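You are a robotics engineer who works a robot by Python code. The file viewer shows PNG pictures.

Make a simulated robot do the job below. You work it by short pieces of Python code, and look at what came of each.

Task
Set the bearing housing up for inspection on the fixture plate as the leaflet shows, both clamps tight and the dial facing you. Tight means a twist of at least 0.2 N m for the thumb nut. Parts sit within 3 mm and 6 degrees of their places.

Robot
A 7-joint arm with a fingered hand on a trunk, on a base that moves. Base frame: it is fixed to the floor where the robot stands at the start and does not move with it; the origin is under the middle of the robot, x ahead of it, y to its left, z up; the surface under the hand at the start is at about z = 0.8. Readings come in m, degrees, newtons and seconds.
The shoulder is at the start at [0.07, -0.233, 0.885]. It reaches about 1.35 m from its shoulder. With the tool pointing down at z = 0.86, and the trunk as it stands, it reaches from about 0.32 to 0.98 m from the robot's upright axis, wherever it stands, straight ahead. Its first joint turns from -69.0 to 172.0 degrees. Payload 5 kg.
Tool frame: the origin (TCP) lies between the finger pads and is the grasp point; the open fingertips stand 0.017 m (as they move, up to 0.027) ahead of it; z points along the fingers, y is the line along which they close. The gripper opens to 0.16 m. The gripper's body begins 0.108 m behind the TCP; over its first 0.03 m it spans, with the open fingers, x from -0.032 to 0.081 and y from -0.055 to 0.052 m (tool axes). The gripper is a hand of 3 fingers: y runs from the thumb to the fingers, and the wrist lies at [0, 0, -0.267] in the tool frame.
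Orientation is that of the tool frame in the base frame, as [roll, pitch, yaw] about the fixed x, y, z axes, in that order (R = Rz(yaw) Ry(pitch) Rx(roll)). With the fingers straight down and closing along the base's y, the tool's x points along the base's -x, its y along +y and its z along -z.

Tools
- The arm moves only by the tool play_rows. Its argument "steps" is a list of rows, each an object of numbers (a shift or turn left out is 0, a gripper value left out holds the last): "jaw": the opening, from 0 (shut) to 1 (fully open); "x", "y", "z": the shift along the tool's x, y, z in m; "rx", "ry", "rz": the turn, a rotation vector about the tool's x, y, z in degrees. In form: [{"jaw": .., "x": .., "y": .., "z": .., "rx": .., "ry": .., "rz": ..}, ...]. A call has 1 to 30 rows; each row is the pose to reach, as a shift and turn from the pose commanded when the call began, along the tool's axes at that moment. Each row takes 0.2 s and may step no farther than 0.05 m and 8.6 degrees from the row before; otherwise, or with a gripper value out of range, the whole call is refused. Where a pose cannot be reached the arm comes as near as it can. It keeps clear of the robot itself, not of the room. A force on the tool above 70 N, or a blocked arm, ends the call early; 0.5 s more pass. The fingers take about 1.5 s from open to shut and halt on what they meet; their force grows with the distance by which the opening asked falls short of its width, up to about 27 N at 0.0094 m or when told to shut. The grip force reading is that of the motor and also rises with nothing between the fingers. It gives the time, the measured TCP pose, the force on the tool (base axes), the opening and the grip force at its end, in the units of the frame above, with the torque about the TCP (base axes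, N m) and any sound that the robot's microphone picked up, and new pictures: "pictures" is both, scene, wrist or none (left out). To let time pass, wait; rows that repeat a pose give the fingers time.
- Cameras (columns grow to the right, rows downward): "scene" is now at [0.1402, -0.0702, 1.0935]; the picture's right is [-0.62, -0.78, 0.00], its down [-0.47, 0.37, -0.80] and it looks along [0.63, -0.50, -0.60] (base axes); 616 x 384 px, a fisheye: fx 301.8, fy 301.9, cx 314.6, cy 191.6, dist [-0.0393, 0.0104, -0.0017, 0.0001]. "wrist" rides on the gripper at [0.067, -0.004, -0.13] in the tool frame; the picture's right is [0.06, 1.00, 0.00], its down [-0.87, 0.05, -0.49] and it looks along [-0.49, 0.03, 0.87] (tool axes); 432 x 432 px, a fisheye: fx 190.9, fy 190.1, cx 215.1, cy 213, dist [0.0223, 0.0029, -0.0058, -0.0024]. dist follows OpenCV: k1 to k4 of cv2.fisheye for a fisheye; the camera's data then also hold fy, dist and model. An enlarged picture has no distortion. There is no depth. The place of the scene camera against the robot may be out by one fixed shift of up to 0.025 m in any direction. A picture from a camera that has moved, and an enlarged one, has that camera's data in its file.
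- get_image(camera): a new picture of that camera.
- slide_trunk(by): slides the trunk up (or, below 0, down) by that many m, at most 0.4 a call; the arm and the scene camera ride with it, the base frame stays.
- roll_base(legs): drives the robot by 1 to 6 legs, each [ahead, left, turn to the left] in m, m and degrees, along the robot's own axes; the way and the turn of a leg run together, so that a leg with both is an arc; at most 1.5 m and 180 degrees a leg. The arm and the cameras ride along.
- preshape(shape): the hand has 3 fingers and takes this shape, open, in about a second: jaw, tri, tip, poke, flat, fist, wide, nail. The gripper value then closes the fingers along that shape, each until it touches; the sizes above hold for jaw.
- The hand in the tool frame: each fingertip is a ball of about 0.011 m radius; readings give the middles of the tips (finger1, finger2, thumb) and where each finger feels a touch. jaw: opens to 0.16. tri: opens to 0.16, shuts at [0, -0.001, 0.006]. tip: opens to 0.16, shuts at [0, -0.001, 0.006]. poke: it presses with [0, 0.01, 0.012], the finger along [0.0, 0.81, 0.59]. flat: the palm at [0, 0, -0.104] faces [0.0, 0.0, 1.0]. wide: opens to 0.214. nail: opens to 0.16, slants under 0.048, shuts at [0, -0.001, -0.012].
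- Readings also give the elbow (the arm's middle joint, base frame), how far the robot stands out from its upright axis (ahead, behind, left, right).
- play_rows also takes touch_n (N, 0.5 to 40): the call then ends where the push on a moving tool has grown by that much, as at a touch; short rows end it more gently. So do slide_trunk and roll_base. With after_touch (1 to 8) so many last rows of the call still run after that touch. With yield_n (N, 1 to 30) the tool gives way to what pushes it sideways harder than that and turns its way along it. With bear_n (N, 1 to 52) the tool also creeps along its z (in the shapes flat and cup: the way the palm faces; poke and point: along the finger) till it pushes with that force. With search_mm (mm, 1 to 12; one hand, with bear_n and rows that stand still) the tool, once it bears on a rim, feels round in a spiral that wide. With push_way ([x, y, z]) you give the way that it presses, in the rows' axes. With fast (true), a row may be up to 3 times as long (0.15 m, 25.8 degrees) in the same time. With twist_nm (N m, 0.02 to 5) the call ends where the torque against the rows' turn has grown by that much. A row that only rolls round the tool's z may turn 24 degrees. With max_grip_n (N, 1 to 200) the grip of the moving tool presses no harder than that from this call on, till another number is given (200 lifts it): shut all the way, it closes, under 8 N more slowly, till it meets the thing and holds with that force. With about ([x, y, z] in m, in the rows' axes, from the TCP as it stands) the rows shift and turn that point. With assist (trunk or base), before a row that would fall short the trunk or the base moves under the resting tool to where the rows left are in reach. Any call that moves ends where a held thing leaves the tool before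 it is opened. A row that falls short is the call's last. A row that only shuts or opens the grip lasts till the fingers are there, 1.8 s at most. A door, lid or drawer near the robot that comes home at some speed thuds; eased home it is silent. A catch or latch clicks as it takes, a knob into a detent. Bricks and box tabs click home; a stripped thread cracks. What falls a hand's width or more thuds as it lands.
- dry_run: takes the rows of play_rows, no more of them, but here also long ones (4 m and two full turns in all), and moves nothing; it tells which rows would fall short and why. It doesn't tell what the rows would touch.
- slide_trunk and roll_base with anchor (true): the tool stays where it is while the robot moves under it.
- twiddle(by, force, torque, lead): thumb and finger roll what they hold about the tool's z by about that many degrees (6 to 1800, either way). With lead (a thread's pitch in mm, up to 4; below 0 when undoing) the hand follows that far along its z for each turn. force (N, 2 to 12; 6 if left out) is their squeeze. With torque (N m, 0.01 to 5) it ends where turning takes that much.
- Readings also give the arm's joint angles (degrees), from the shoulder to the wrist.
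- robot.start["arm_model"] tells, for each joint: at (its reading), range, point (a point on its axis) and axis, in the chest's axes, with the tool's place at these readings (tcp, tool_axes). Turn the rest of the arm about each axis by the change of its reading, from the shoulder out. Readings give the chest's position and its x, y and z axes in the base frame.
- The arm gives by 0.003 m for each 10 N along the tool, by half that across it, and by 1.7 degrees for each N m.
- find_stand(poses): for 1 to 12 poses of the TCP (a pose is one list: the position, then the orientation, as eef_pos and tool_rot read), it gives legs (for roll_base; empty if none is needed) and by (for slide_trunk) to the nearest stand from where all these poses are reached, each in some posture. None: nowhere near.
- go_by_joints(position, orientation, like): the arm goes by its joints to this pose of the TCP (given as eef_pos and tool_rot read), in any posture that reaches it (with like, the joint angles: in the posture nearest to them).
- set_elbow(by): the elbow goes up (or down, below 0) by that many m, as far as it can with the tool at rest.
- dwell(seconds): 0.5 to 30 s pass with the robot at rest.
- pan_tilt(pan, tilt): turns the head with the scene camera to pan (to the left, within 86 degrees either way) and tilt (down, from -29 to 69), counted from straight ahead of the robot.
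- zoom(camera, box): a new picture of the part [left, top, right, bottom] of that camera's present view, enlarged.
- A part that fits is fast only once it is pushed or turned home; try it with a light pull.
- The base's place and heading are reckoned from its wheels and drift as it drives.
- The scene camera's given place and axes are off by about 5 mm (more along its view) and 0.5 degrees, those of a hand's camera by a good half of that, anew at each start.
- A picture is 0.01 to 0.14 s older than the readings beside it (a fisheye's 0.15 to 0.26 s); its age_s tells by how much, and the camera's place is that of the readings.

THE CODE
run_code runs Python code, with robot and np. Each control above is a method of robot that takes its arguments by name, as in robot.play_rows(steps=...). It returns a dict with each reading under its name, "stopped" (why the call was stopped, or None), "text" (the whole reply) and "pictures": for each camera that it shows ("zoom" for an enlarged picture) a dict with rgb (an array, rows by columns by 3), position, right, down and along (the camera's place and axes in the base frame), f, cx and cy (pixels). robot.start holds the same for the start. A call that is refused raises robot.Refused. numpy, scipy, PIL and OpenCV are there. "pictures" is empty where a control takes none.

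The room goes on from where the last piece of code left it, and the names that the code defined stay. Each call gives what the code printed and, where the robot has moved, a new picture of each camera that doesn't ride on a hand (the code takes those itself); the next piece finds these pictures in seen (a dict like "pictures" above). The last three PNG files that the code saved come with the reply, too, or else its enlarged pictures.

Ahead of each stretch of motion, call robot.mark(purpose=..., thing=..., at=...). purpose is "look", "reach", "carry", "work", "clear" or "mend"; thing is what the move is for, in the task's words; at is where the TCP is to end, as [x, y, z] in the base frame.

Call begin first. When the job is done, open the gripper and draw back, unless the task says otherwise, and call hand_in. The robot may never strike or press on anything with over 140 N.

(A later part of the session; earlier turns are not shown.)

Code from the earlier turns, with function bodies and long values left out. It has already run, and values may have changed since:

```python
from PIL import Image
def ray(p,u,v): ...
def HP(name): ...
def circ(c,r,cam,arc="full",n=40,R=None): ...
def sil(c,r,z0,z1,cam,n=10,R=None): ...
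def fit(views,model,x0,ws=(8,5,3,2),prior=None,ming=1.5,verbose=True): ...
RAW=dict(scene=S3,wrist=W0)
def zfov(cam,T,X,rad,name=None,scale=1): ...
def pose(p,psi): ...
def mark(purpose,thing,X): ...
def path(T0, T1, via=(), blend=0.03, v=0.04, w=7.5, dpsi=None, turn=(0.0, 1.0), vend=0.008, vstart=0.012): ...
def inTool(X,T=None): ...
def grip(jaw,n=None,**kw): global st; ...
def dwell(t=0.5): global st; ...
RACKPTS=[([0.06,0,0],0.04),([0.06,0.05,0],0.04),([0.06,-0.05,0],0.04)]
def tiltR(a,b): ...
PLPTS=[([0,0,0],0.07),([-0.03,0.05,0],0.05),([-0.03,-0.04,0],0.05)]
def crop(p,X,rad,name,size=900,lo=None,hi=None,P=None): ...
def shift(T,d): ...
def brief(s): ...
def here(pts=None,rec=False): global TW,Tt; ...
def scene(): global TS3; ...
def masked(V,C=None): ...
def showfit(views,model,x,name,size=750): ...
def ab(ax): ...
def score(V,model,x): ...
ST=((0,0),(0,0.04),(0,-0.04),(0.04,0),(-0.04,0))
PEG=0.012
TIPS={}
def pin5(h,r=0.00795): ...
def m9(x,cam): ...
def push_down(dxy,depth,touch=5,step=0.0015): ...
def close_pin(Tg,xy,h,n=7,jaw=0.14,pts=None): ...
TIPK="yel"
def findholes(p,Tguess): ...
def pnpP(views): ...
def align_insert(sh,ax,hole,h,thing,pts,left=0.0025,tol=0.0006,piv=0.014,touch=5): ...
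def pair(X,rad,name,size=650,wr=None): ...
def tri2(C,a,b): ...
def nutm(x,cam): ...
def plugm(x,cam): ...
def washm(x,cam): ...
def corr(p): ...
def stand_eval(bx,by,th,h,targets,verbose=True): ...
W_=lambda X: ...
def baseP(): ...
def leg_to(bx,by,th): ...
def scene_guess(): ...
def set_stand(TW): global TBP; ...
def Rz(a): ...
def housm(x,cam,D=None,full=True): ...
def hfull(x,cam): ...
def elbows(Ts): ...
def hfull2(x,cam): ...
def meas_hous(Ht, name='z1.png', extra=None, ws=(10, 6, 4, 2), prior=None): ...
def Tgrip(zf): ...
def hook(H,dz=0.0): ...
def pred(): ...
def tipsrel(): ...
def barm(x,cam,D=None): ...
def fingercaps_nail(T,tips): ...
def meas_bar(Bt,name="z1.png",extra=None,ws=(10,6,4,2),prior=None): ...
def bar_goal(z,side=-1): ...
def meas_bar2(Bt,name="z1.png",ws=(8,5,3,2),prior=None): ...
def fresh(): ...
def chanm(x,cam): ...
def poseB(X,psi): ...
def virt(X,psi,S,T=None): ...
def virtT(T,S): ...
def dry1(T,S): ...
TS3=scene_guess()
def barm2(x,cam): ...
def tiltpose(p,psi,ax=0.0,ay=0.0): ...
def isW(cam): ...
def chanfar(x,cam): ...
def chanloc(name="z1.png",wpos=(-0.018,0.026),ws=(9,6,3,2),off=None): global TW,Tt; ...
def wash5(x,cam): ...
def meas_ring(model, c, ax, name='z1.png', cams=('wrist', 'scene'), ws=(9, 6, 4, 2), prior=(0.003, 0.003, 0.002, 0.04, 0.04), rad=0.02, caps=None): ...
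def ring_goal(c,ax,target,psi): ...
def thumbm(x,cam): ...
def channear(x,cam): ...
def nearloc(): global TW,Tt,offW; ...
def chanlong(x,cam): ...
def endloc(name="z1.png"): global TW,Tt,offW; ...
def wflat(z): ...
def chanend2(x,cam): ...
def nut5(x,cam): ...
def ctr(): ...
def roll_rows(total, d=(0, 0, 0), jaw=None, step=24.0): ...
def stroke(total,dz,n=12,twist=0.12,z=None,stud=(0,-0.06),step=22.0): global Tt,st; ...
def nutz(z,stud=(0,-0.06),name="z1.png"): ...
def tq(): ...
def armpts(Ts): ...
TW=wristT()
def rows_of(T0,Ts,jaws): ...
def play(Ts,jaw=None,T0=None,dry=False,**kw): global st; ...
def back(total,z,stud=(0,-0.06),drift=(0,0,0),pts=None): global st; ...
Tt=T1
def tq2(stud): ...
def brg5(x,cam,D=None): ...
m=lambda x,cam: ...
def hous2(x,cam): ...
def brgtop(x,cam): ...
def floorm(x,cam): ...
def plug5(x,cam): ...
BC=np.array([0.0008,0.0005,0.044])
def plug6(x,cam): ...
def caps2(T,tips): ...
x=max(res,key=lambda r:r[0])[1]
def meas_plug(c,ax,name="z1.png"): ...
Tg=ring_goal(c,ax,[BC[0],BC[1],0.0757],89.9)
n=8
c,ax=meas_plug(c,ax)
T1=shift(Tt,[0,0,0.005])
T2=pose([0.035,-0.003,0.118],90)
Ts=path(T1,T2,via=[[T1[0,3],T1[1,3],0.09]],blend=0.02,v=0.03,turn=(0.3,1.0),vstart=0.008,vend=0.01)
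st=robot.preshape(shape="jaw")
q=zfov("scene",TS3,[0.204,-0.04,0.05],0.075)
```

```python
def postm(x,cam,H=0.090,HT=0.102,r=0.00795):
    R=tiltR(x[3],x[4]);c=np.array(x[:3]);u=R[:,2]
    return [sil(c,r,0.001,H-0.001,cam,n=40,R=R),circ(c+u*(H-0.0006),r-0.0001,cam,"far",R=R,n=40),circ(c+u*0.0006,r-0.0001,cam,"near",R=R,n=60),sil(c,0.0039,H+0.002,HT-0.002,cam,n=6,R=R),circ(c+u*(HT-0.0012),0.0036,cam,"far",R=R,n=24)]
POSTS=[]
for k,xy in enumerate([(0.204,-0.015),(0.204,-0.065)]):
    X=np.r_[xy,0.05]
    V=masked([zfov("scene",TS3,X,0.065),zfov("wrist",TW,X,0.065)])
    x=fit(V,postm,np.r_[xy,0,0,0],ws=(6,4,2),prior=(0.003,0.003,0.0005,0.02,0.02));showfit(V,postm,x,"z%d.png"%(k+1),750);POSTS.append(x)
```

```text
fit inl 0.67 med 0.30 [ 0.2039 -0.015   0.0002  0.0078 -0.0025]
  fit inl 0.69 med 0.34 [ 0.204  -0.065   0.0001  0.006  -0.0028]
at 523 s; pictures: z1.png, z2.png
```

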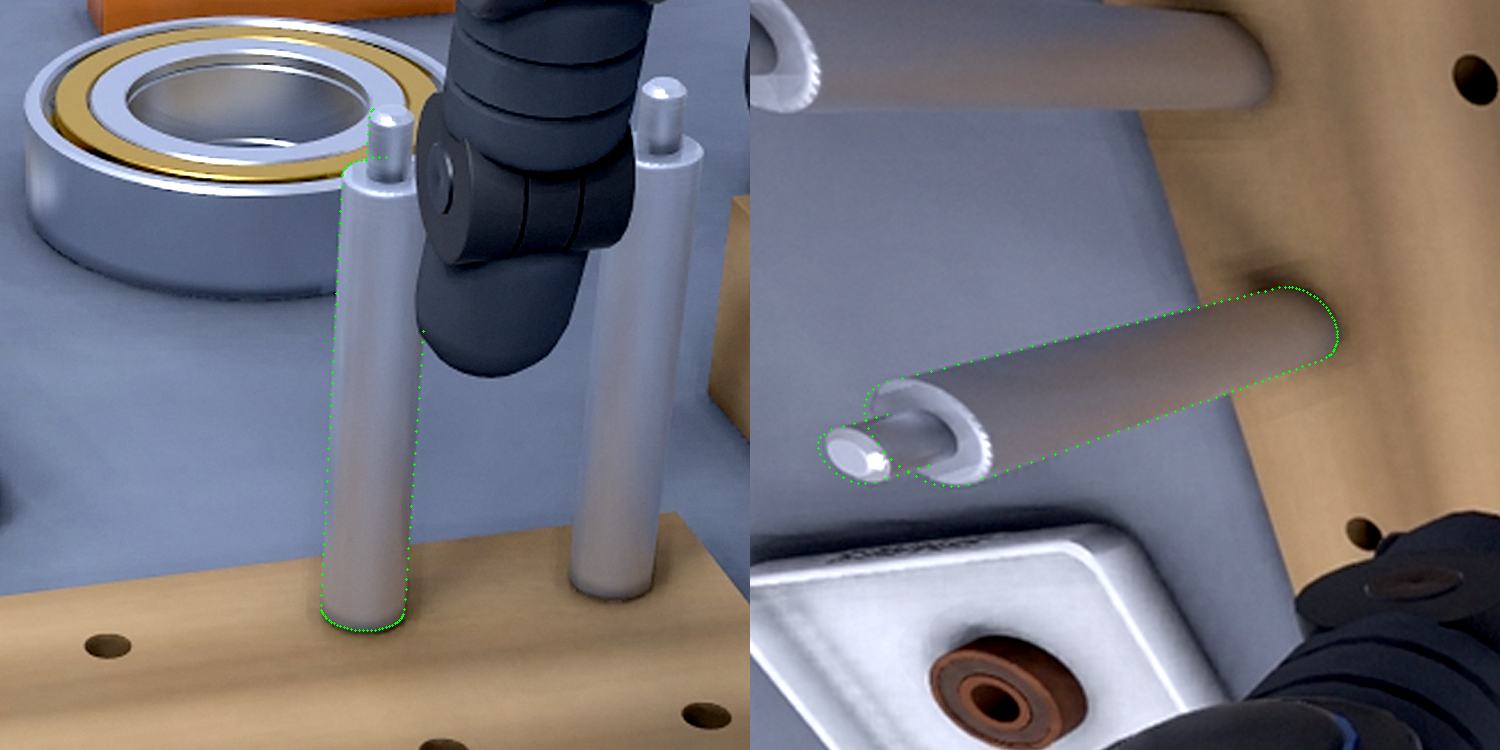

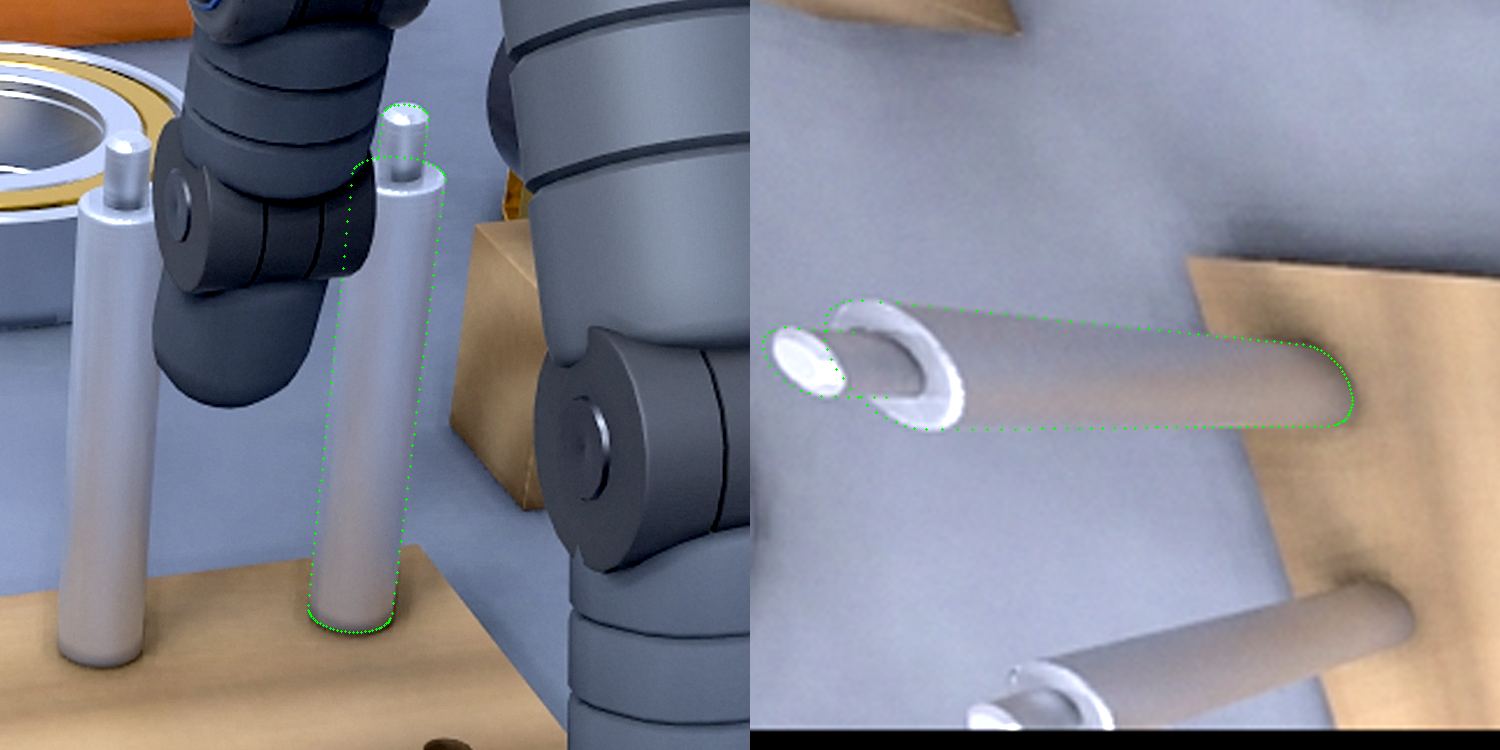

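```python
PAX=np.array([0,np.sin(np.radians(3)),-np.cos(np.radians(3))]);PGC=np.array([0,0.0042,0.0055]);ZG=0.066
Tg=ring_goal(PGC,PAX,[0.2041,-0.015,ZG],90);print(Tg[:3,3],np.degrees(Tg[:2,2]))
Ts=path(Tt,Tg,via=[[0.09,-0.007,0.14],[Tg[0,3],Tg[1,3],0.14]],blend=0.02,v=0.025,turn=(0.1,0.6),vstart=0.008,vend=0.003)
for T in Ts: print(T[:3,3].round(4),end=" ")
play(Ts,0.19,T0=Tt,dry=True)
play(Ts,0.19,T0=Tt);dwell();fresh();print(st["fingertips"]);here(RACKPTS,True);scene()
print("err mm",((Tt[:3,3]-Tg[:3,3])*1000).round(1))
V,C=pair(np.array([0.204,-0.015,0.06]),0.06,"z1.png")
```

```text
[ 0.2086 -0.015   0.0713] [-2.9986  0.    ]
[ 0.0471 -0.0037  0.1223] [ 0.0674 -0.0052  0.1307] [ 0.0894 -0.0069  0.1379] [ 0.1124 -0.0085  0.14  ] [ 0.1356 -0.0101  0.14  ] [ 0.1588 -0.0116  0.14  ] [ 0.182  -0.0132  0.14  ] [ 0.2038 -0.0147  0.1347] [ 0.2086 -0.015   0.1126] [ 0.2086 -0.015   0.0912] [ 0.2086 -0.015   0.0774] [ 0.2086 -0.015   0.0713] 12 every row is in reach
fingertips at the last pose, as now bent (base frame): [[0.601, -0.063, 0.882], [0.62, -0.04, 0.882], [0.756, -0.157, 0.874]]
t 525.6 P [ 0.2093 -0.0149  0.0727] psi 89.8 tilt [-2.46 -0.38] F [-0.1  1.3  0.1] M [0.   0.01 0.04] w 0.0303 grip 0.1 q [ 146   24 -124  109  -70   47  -22] STOP: None
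t 526.1 P [ 0.2093 -0.0145  0.0723] psi 89.8 tilt [-2.44 -0.36] F [-0.   0.1  0. ] M [ 0.05 -0.   -0.03] w 0.0306 grip 0.1 q [ 146   24 -124  109  -70   47  -22] STOP: None
[[0.0142, 0.0255, 0.0055], [-0.0158, 0.0261, 0.0063], [-0.0001, -0.0275, 0.0044]]
wrist located: rms mm 0.018 n 7
   tool (camera) [ 0.209  -0.0156  0.0714] psi 89.79 tilt [-2.62 -0.27] minus reading mm [-0.3 -1.1 -0.9]
scene located: rms mm 0.015 n 17
err mm [ 0.4 -0.6  0.1]
at 526 s; pictures: scene, z1.png
```

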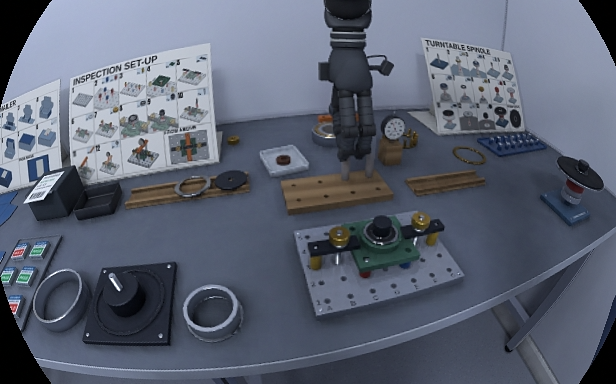

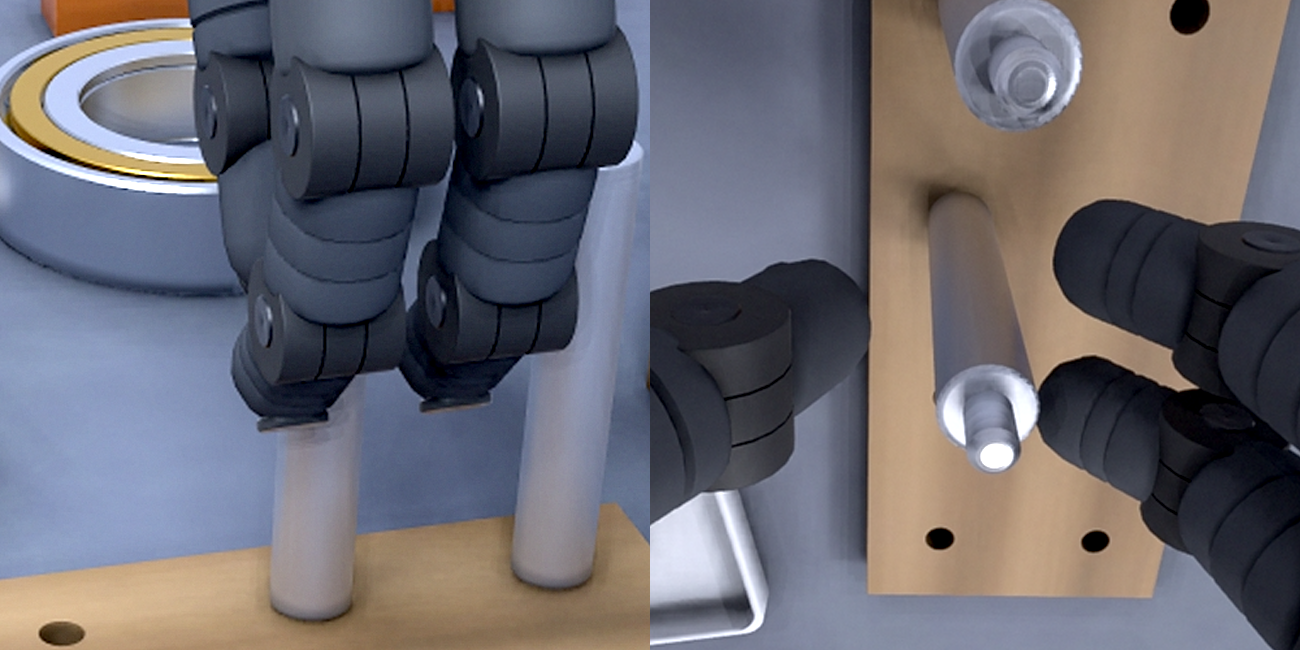

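```python
X=(Tt@np.r_[0,0,-0.05,1])[:3]
V=[zfov("scene",TS3,X,0.10),zfov("wrist",TW,(Tt@np.r_[0,-0.05,-0.045,1])[:3],0.05),zfov("wrist",TW,(Tt@np.r_[0.015,0.05,-0.045,1])[:3],0.05)]
Ck=[crop(V[0],X,0.09,"z1.png",900),crop(V[1],(Tt@np.r_[0,-0.05,-0.045,1])[:3],0.045,None,700),crop(V[2],(Tt@np.r_[0.015,0.05,-0.045,1])[:3],0.045,None,700)]
Image.fromarray(np.hstack([Ck[1]["rgb"],Ck[2]["rgb"]])).save("z2.png");Tk=Tt.copy();tipsk=st["fingertips"]
Image.fromarray(RAW["wrist"]["rgb"]).resize((864,864)).save("z3.png")
```

```text
at 526 s; pictures: z1.png, z2.png, z3.png
```

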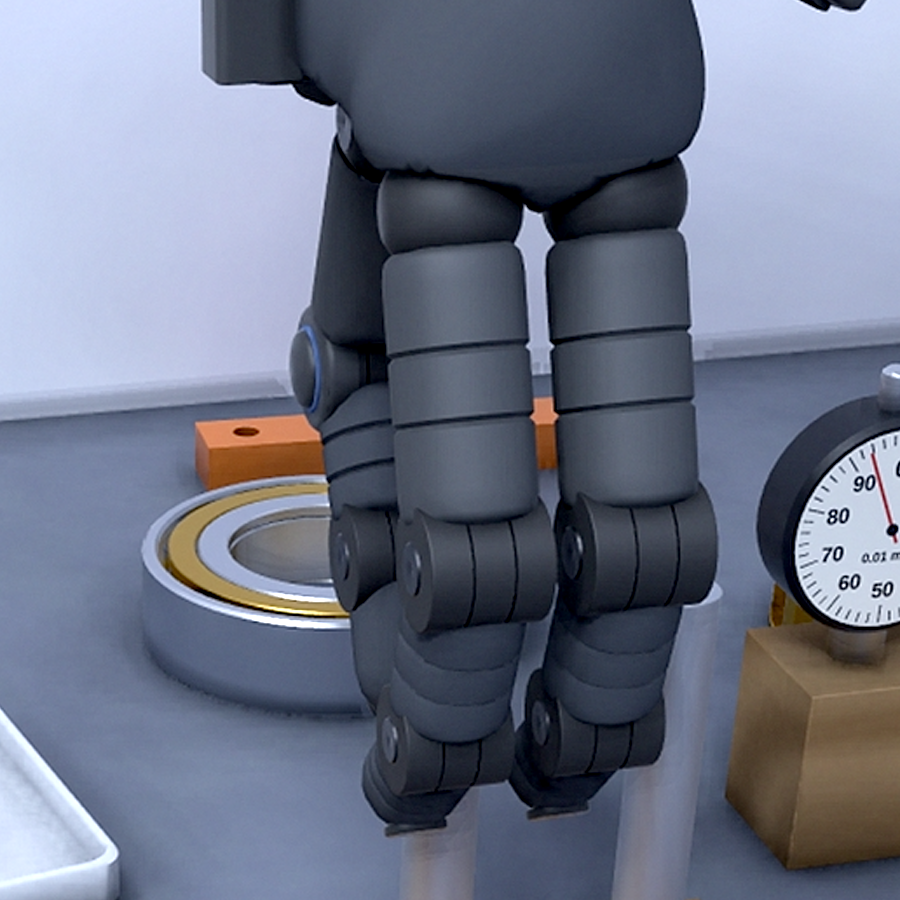

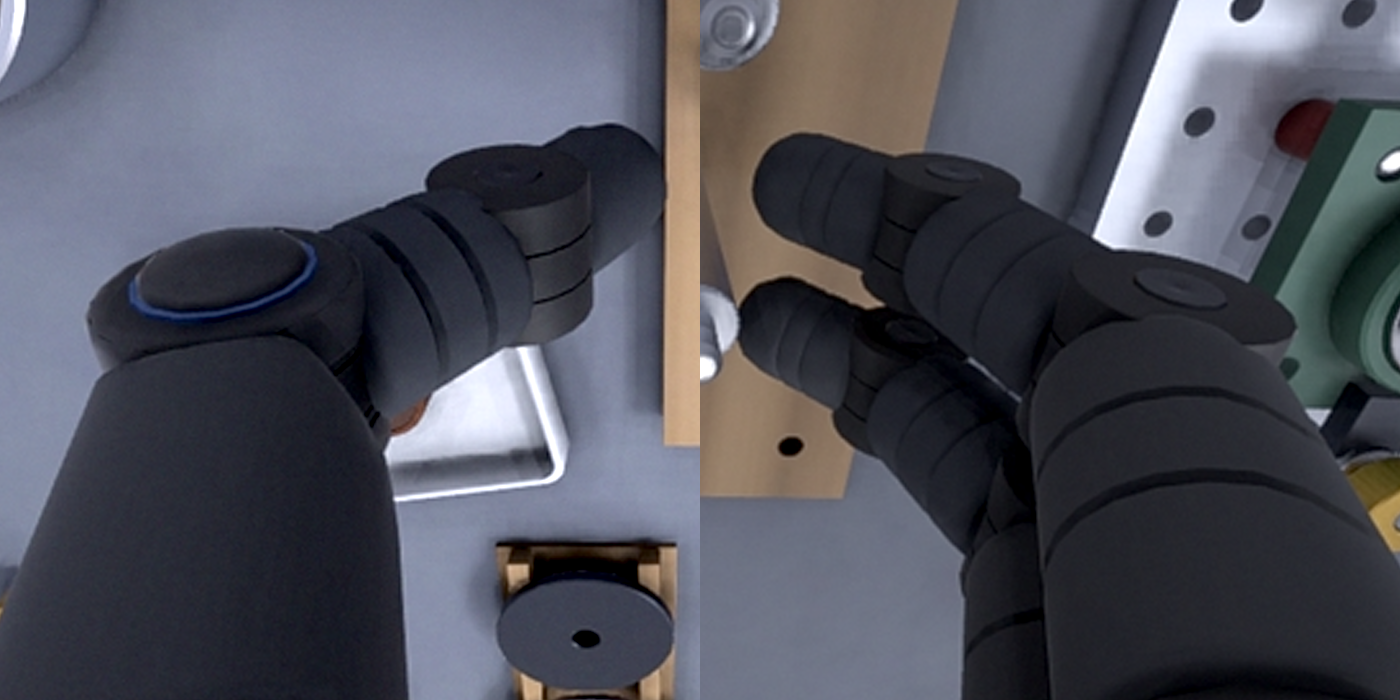

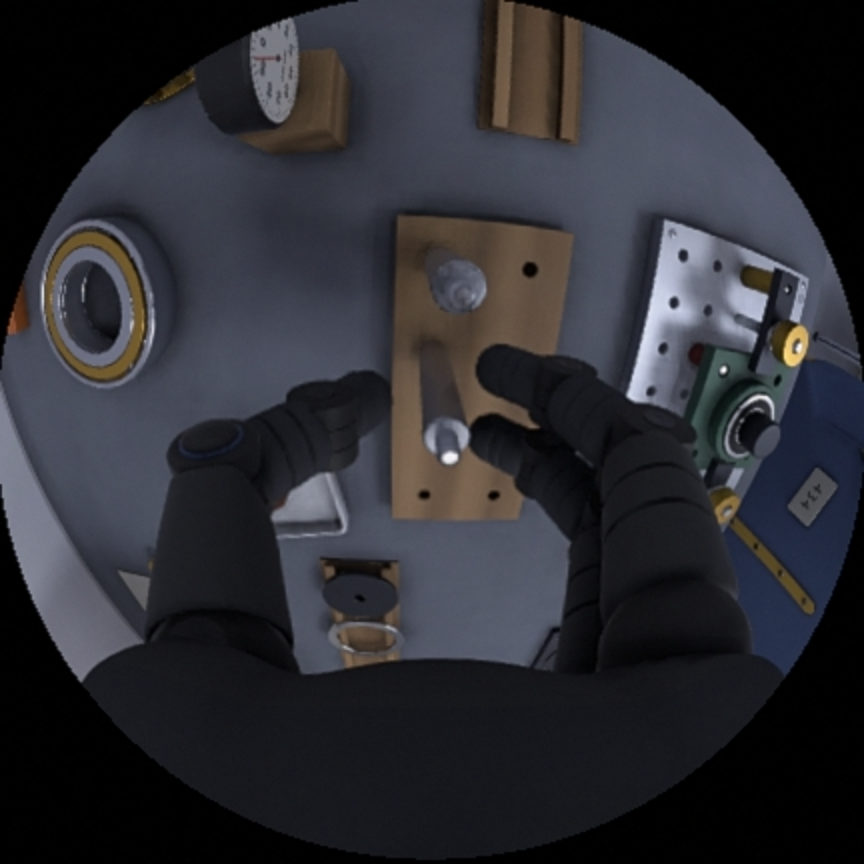

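```python
def hitx(p,u,v,xt,T):
    o=inTool(p["position"],T);d=T[:3,:3].T@ray(p,u,v);return o+d*(xt-o[0])/d[0]
print("finger",hitx(Ck[2],478,287,0.029,Tk),hitx(Ck[2],596,325,0.028,Tk),hitx(Ck[2],352,310,0.028,Tk))
print("thumb",hitx(Ck[1],222,278,0.016,Tk),hitx(Ck[1],88,320,0.0135,Tk),hitx(Ck[1],366,290,0.0135,Tk))
print(hitx(Ck[1],8,650,0.008,Tk),hitx(Ck[2],695,600,0.02,Tk))
grip(0,8);fresh();here(RACKPTS,True);scene()
def meas_post(sh,ax,name="z1.png",ws=(9,5,3,2),starts=((0,0),),piv=0.066,cams=("scene","wrist"),zmin=None):
    # sh: lower shoulder centre, ax: upward axis, tool frame
    c=(Tt@np.r_[sh,1])[:3];u=Tt[:3,:3]@ax
    V=masked([zfov(k,TS3 if k=="scene" else TW,c+u*(0.045 if k=="scene" else 0.06),0.065 if k=="scene" else 0.04) for k in cams])
    if zmin is not None and "scene" in cams:
        m0=V[0]["mask"];V[0]["mask"]=lambda P,uv:m0(P,uv)&(P[:,2]>zmin)
    best=[]
    for s in starts:
        d=Tt[:3,:3]@np.array([s[0],s[1],0]);u2=u+d;u2/=np.linalg.norm(u2)
        x=fit(V,postm,np.r_[c-d*piv,ab(u2)],ws=ws,verbose=False);best.append((score(V,postm,x),x))
    best.sort(key=lambda t:-t[0]);x=best[0][1];print("scores",[round(b[0],2) for b in best]);showfit(V,postm,x,name,750)
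    u=tiltR(x[3],x[4])[:,2];sh=inTool(x[:3]);ax=Tt[:3,:3].T@u
    print("shoulder",x[:3],"tilt",np.degrees(x[3:5]).round(2),"peg tip",x[:3]-u*PEG,"| in tool",sh,ax);return sh,ax
sh,ax=meas_post(inTool([0.204,-0.015,0]),Tt[:3,:3].T@[0,0,1.])
```

```text
finger [ 0.029   0.056  -0.0529] [ 0.028   0.0658 -0.0583] [ 0.028   0.0399 -0.058 ]
thumb [ 0.016  -0.0577 -0.0535] [ 0.0135 -0.069  -0.0589] [ 0.0135 -0.0437 -0.0507]
[ 0.008  -0.0538 -0.0915] [ 0.02    0.0564 -0.0872]
t 527.6 P [ 0.2093 -0.0145  0.0723] psi 89.7 tilt [-2.45 -0.37] F [ 0.1  0.1 -0.1] M [-0.01  0.01 -0.01] w 0.0023 grip 5.6 q [ 146   24 -124  109  -70   47  -22] STOP: None
    ['touch: [[0.0072, 0.0077, 0.0053], [-0.0076, 0.0076, 0.0064], [-0.0012, -0.0025, 0.0056]]']
   tips [[0.0155, 0.0101, 0.0059], [-0.0154, 0.0129, 0.0056], [0.0005, -0.0133, 0.0058]]
wrist located: rms mm 0.020 n 7
   tool (camera) [ 0.2089 -0.0157  0.0718] psi 89.77 tilt [-2.61 -0.26] minus reading mm [-0.4 -1.2 -0.5]
scene located: rms mm 0.017 n 17
scores [np.float64(5.1)]
shoulder [ 0.2039 -0.0151  0.0002] tilt [ 0.17 -0.32] peg tip [ 0.2039 -0.0151 -0.0118] | in tool [-0.0009  0.0018  0.0717] [ 0.0103  0.0425 -0.999 ]
at 528 s; pictures: scene, z1.png
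```

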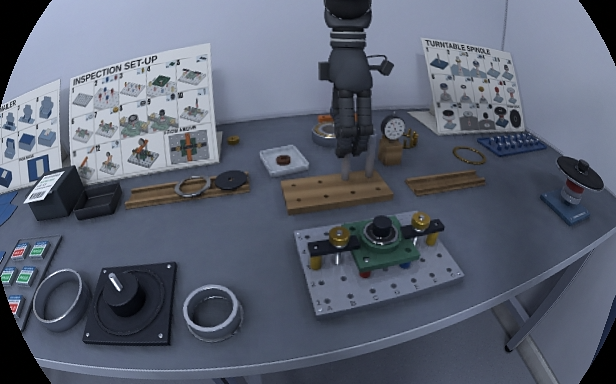

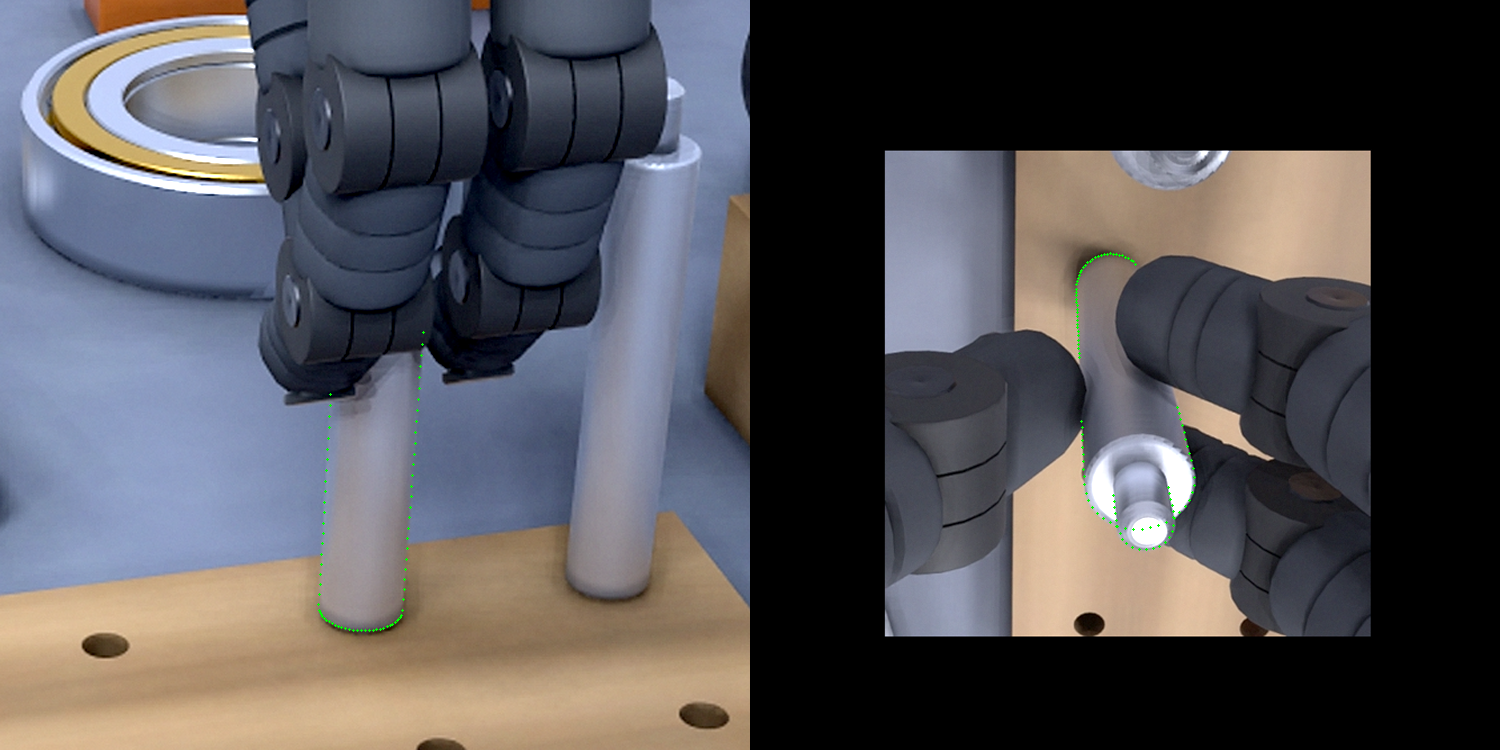

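```python
Tg=ring_goal(sh,ax,HP("D1")+[0,0,PEG+0.006],90)
mark("carry","post",Tg[:3,3]-[0,0,PEG+0.006])
p0=Tt[:3,3]
Ts=[shift(Tt,[0,0,z]) for z in (0.002,0.006,0.012)]
Ts+=path(Ts[-1],Tg,via=[[p0[0],p0[1],0.11],[0.12,-0.008,0.168],[Tg[0,3],Tg[1,3],0.168]],blend=0.02,v=0.03,turn=(0.2,0.8),vstart=0.008,vend=0.003)
for T in Ts: print(T[:3,3].round(4),end=" ")
play(Ts,0,T0=Tt);dwell();fresh();print(st["fingertips"]);here(PLPTS,True);scene()
sh,ax=meas_post(sh,ax,starts=((0,0),(0,0.04),(0,-0.04),(0.04,0),(-0.04,0)))
```

```text
[ 0.2089 -0.0157  0.0738] [ 0.2089 -0.0157  0.0778] [ 0.2089 -0.0157  0.0838] [ 0.2089 -0.0157  0.0977] [ 0.1959 -0.0145  0.1183] [ 0.1716 -0.0124  0.1343] [ 0.1472 -0.0103  0.1502] [ 0.1219 -0.0083  0.1644] [ 0.0931 -0.0068  0.168 ] [ 0.0639 -0.0055  0.168 ] [ 0.0347 -0.0042  0.168 ] [ 0.0056 -0.0028  0.168 ] [-0.0236 -0.0015  0.168 ] [-0.0511 -0.0003  0.162 ] [-0.0552 -0.0001  0.1338] [-0.0552 -0.0001  0.1105] [-0.0552 -0.0001  0.0958] [-0.0552 -0.0001  0.0896] t 531.6 P [-0.0555  0.0014  0.0898] psi 90.2 tilt [-2.72 -0.85] F [-0.5 -0.4 -0.8] M [ 0.01 -0.   -0.05] w 0.0024 grip 8.4 q [ 154   39 -104  139  -68   55    4] STOP: None
    ['touch: [[0.0067, 0.0063, 0.0051], [-0.0079, 0.009, 0.006], [0.001, -0.0021, 0.0049]]']
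t 532.1 P [-0.0561 -0.0002  0.0907] psi 90.3 tilt [-2.28 -0.64] F [ 0.1  0.1 -0.7] M [-0.02  0.03 -0.02] w 0.0024 grip 7.9 q [ 154   39 -104  139  -68   55    4] STOP: None
    ['touch: [[0.0071, 0.0075, 0.0047], [-0.0076, 0.0097, 0.0055], [-0.0003, -0.0012, 0.0047]]']
[[0.0147, 0.0087, 0.0043], [-0.0154, 0.0129, 0.0056], [-0.0013, -0.0125, 0.0044]]
wrist located: rms mm 0.028 n 6
   tool (camera) [-0.0553 -0.0012  0.0895] psi 90.22 tilt [-2.4  -0.41] minus reading mm [ 0.7 -1.  -1.2]
scene located: rms mm 0.091 n 21
scores [np.float64(4.74), np.float64(4.74), np.float64(4.74), np.float64(4.47), np.float64(3.64)]
shoulder [-0.0589 -0.0022  0.0166] tilt [-1.29  0.7 ] peg tip [-0.0587 -0.0024  0.0046] | in tool [0.0005 0.0006 0.073 ] [-0.0052  0.0643 -0.9979]
at 532 s; pictures: scene, z1.png
```

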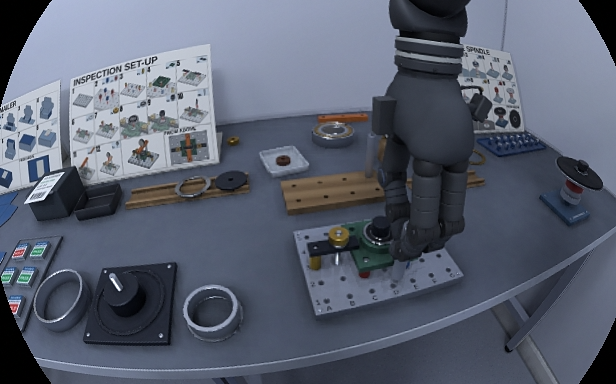

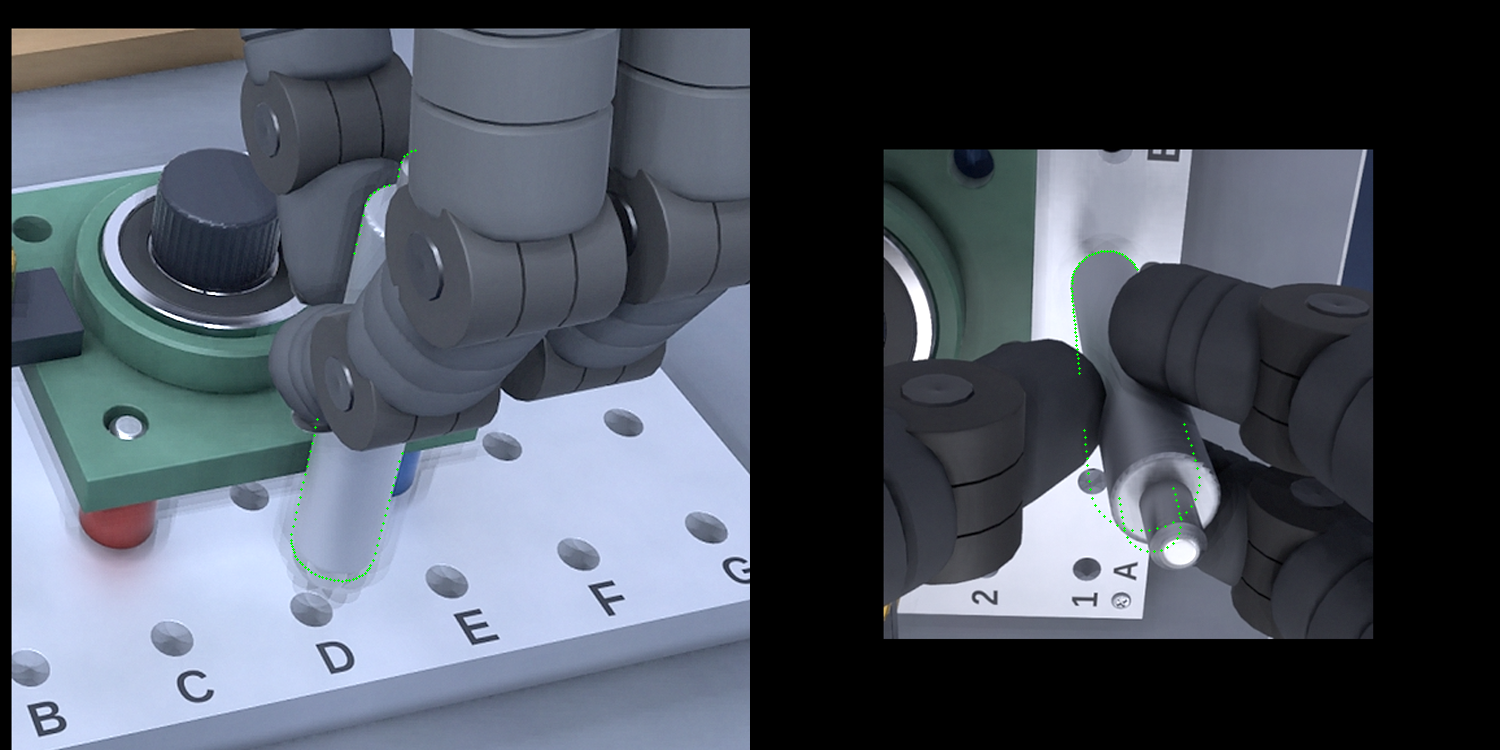

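```python
def postm(x,cam,H=0.090,HT=0.102,r=0.00795):
    R=tiltR(x[3],x[4]);c=np.array(x[:3]);u=R[:,2]
    return [sil(c,r,0.001,H-0.001,cam,n=40,R=R),circ(c+u*(H-0.0006),r-0.0001,cam,"full",R=R,n=50),circ(c+u*0.0006,r-0.0001,cam,"near",R=R,n=60),sil(c,0.0039,H+0.002,HT-0.002,cam,n=6,R=R),circ(c+u*(HT-0.0012),0.0039,cam,"far",R=R,n=30)]
sh,ax=meas_post(sh,ax,starts=((0,0.03),(-0.02,0.03),(-0.02,0.045),(0,0.045),(-0.01,0.02)),piv=0.0)
```

```text
scores [np.float64(6.23), np.float64(6.23), np.float64(6.22), np.float64(6.22), np.float64(6.22)]
shoulder [-0.0588 -0.0023  0.0168] tilt [-3.37  2.14] peg tip [-0.0581 -0.0028  0.0049] | in tool [0.0006 0.0004 0.0727] [-0.0305  0.1003 -0.9945]
at 532 s; pictures: z1.png
```

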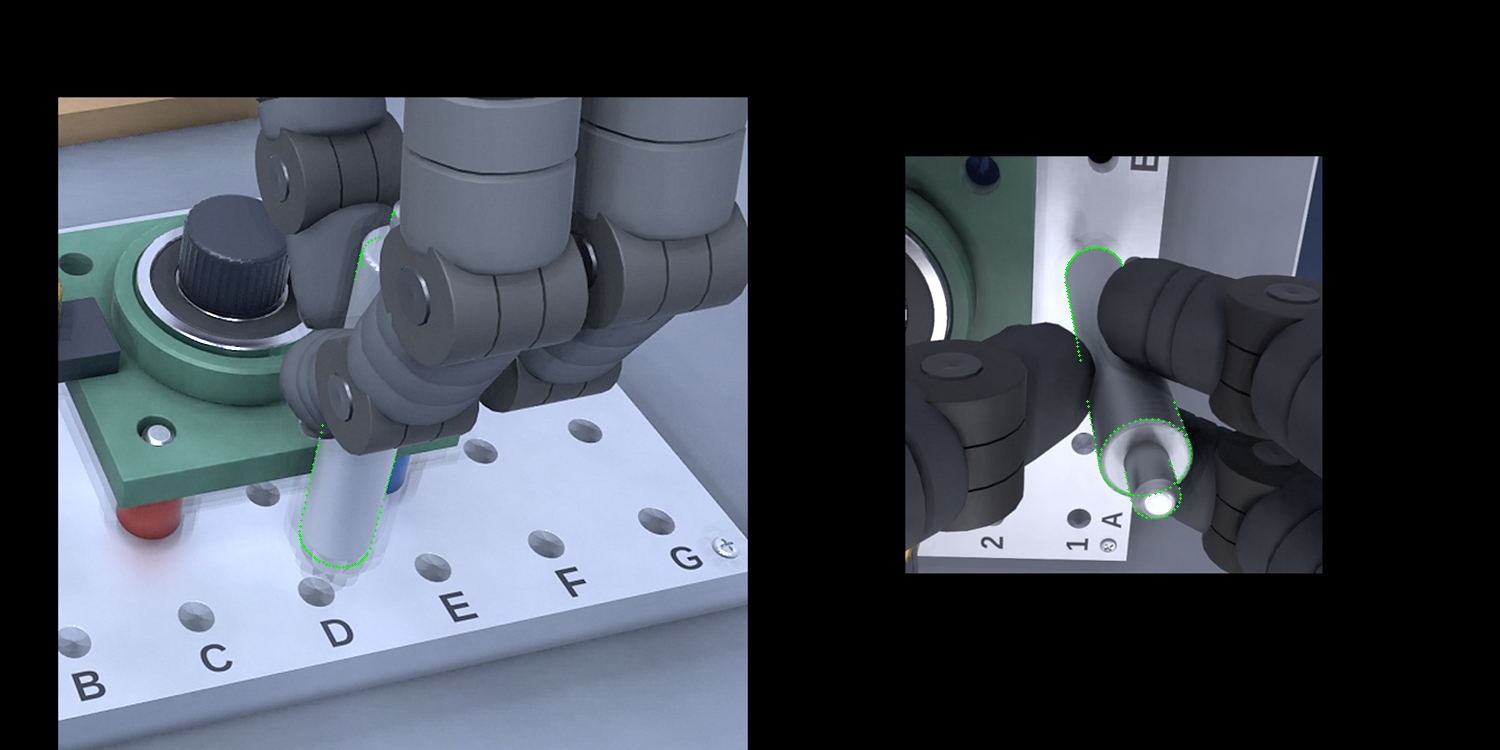

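```python
Tg=ring_goal(sh,ax,HP("D1")+[0,0,PEG+0.002],90.2)
print(Tg[:3,3]-Tt[:3,3],np.degrees(Tg[:2,2]))
Ts=path(Tt,Tg,v=0.004,w=2.5,vstart=0.003,vend=0.003);print(len(Ts))
play(Ts,0,T0=Tt);dwell();fresh();print(st["fingertips"]);here(PLPTS,True);scene()
S5=((0,0),(0,0.025),(0,-0.025),(0.025,0),(-0.025,0))
sh,ax=meas_post(sh,ax,starts=S5)
```

```text
[ 0.0031 -0.0004 -0.0032] [-5.7517  1.7252]
2
t 532.8 P [-0.0509 -0.0008  0.0876] psi 90.2 tilt [-5.65  1.25] F [-0.6 -0.5 -0.7] M [ 0.02 -0.01  0.01] w 0.0024 grip 7.7 q [ 153   40 -105  138  -68   57    2] STOP: None
    ['touch: [[0.0065, 0.0069, 0.0051], [-0.0084, 0.0087, 0.0057], [0.0002, -0.002, 0.005]]']
t 533.3 P [-0.0511 -0.0006  0.0878] psi 90.3 tilt [-5.55  1.2 ] F [ 0.1 -0.1 -0.7] M [ 0.    0.01 -0.02] w 0.0024 grip 8.0 q [ 153   40 -105  138  -68   57    2] STOP: None
    ['touch: [[0.0074, 0.007, 0.0043], [-0.0086, 0.009, 0.0051], [-0.0008, -0.0023, 0.0054]]']
[[0.0147, 0.0087, 0.0043], [-0.0154, 0.0129, 0.0056], [-0.0013, -0.0125, 0.0044]]
wrist located: rms mm 0.022 n 8
   tool (camera) [-0.0515 -0.0015  0.0865] psi 90.21 tilt [-5.58  1.25] minus reading mm [-0.4 -0.9 -1.4]
scene located: rms mm 0.090 n 19
scores [np.float64(6.74), np.float64(6.74), np.float64(6.74), np.float64(6.74), np.float64(6.74)]
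shoulder [-0.0589 -0.001   0.0157] tilt [-0.15  0.2 ] peg tip [-0.0588 -0.001   0.0037] | in tool [0.001  0.0004 0.0711] [-0.0258  0.0998 -0.9947]
at 533 s; pictures: scene, z1.png
```

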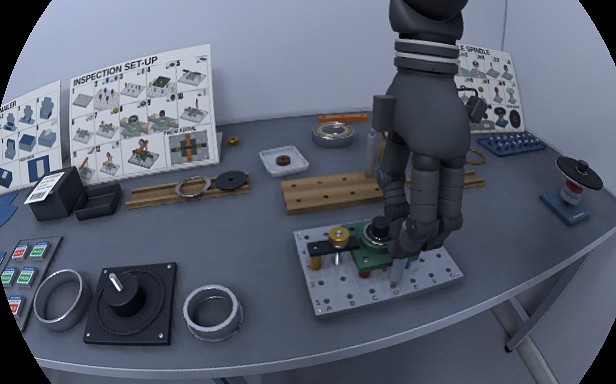

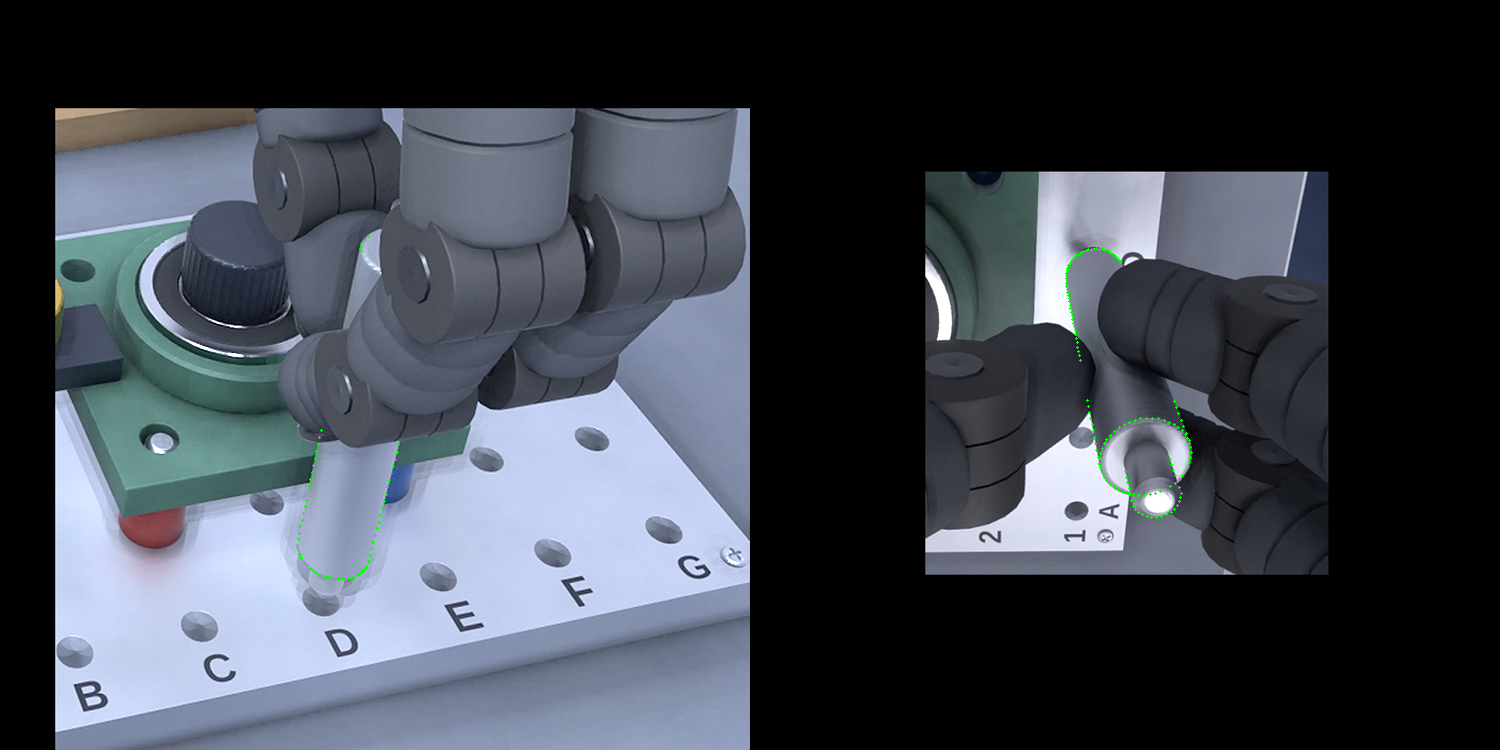

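```python
q=zfov("scene",TS3,[-0.06,0,0.008],0.03)
tipP=(Tt@np.r_[sh-ax*PEG,1])[:3]
P=np.vstack([circ(tipP+[0,0,0.001],0.004,q["position"],"near",n=40)[0],circ(HP("D1"),0.00415,q["position"],"full",n=30)[0],circ(tipP+[0,0,PEG+0.0006],0.0079,q["position"],"near",n=40)[0]])
a=crop(q,[-0.06,0,0.008],0.018,None,750);b=crop(q,[-0.06,0,0.008],0.018,None,750,P=P);Image.fromarray(np.hstack([a["rgb"],b["rgb"]])).save("z1.png")
```

```text
at 533 s; pictures: z1.png
```

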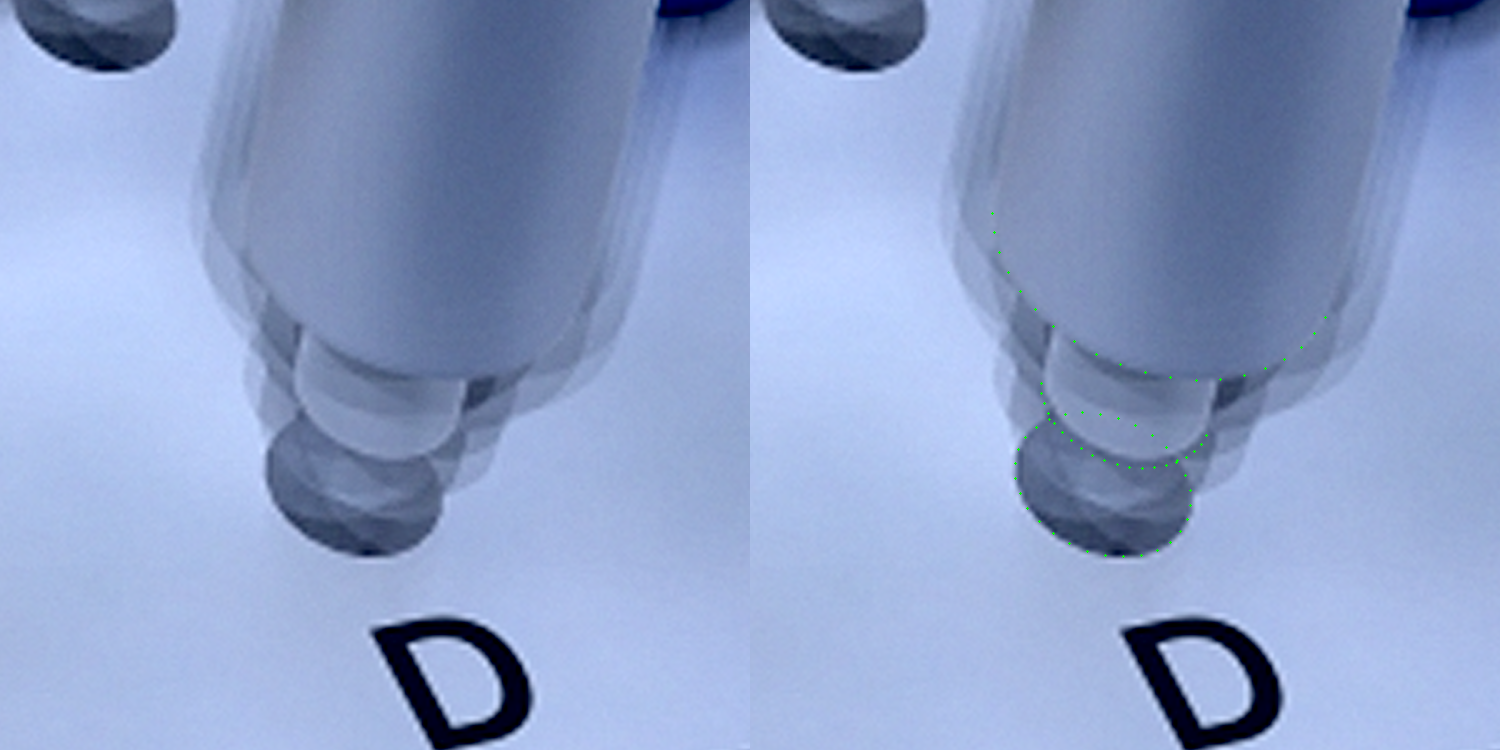

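```python
e=HP("D1")-tipP
play([shift(Tt,[e[0],e[1],-0.002])],0,T0=Tt);dwell();fresh();here(PLPTS,True);scene()
sh,ax=meas_post(sh,ax,starts=S5[:1])
```

```text
t 534.0 P [-0.0527 -0.0007  0.0844] psi 90.2 tilt [-5.62  1.07] F [-1.   1.1 -0.1] M [0.01 0.02 0.01] w 0.0024 grip 7.5 q [ 152   40 -105  138  -68   56    3] STOP: None
    ['touch: [[0.0071, 0.0074, 0.0053], [-0.0082, 0.0089, 0.0058], [0.0, -0.0021, 0.0047]]']
t 534.5 P [-0.0527 -0.0008  0.0844] psi 90.2 tilt [-5.63  1.1 ] F [ 0.6 -0.1 -0.9] M [-0.03  0.    0.  ] w 0.0024 grip 7.9 q [ 152   40 -105  138  -68   56    3] STOP: None
    ['touch: [[0.0069, 0.0074, 0.0048], [-0.0084, 0.0085, 0.0055], [-0.0004, -0.0022, 0.0047]]']
wrist located: rms mm 0.017 n 6
   tool (camera) [-0.0533 -0.0009  0.084 ] psi 90.23 tilt [-5.34  1.44] minus reading mm [-0.6 -0.1 -0.5]
scene located: rms mm 0.091 n 19
scores [np.float64(6.37)]
shoulder [-0.0602 -0.0001  0.0133] tilt [-0.41 -0.05] peg tip [-0.0601 -0.0001  0.0013] | in tool [0.001  0.0003 0.071 ] [-0.0247  0.1002 -0.9947]
at 534 s; pictures: scene, z1.png
```

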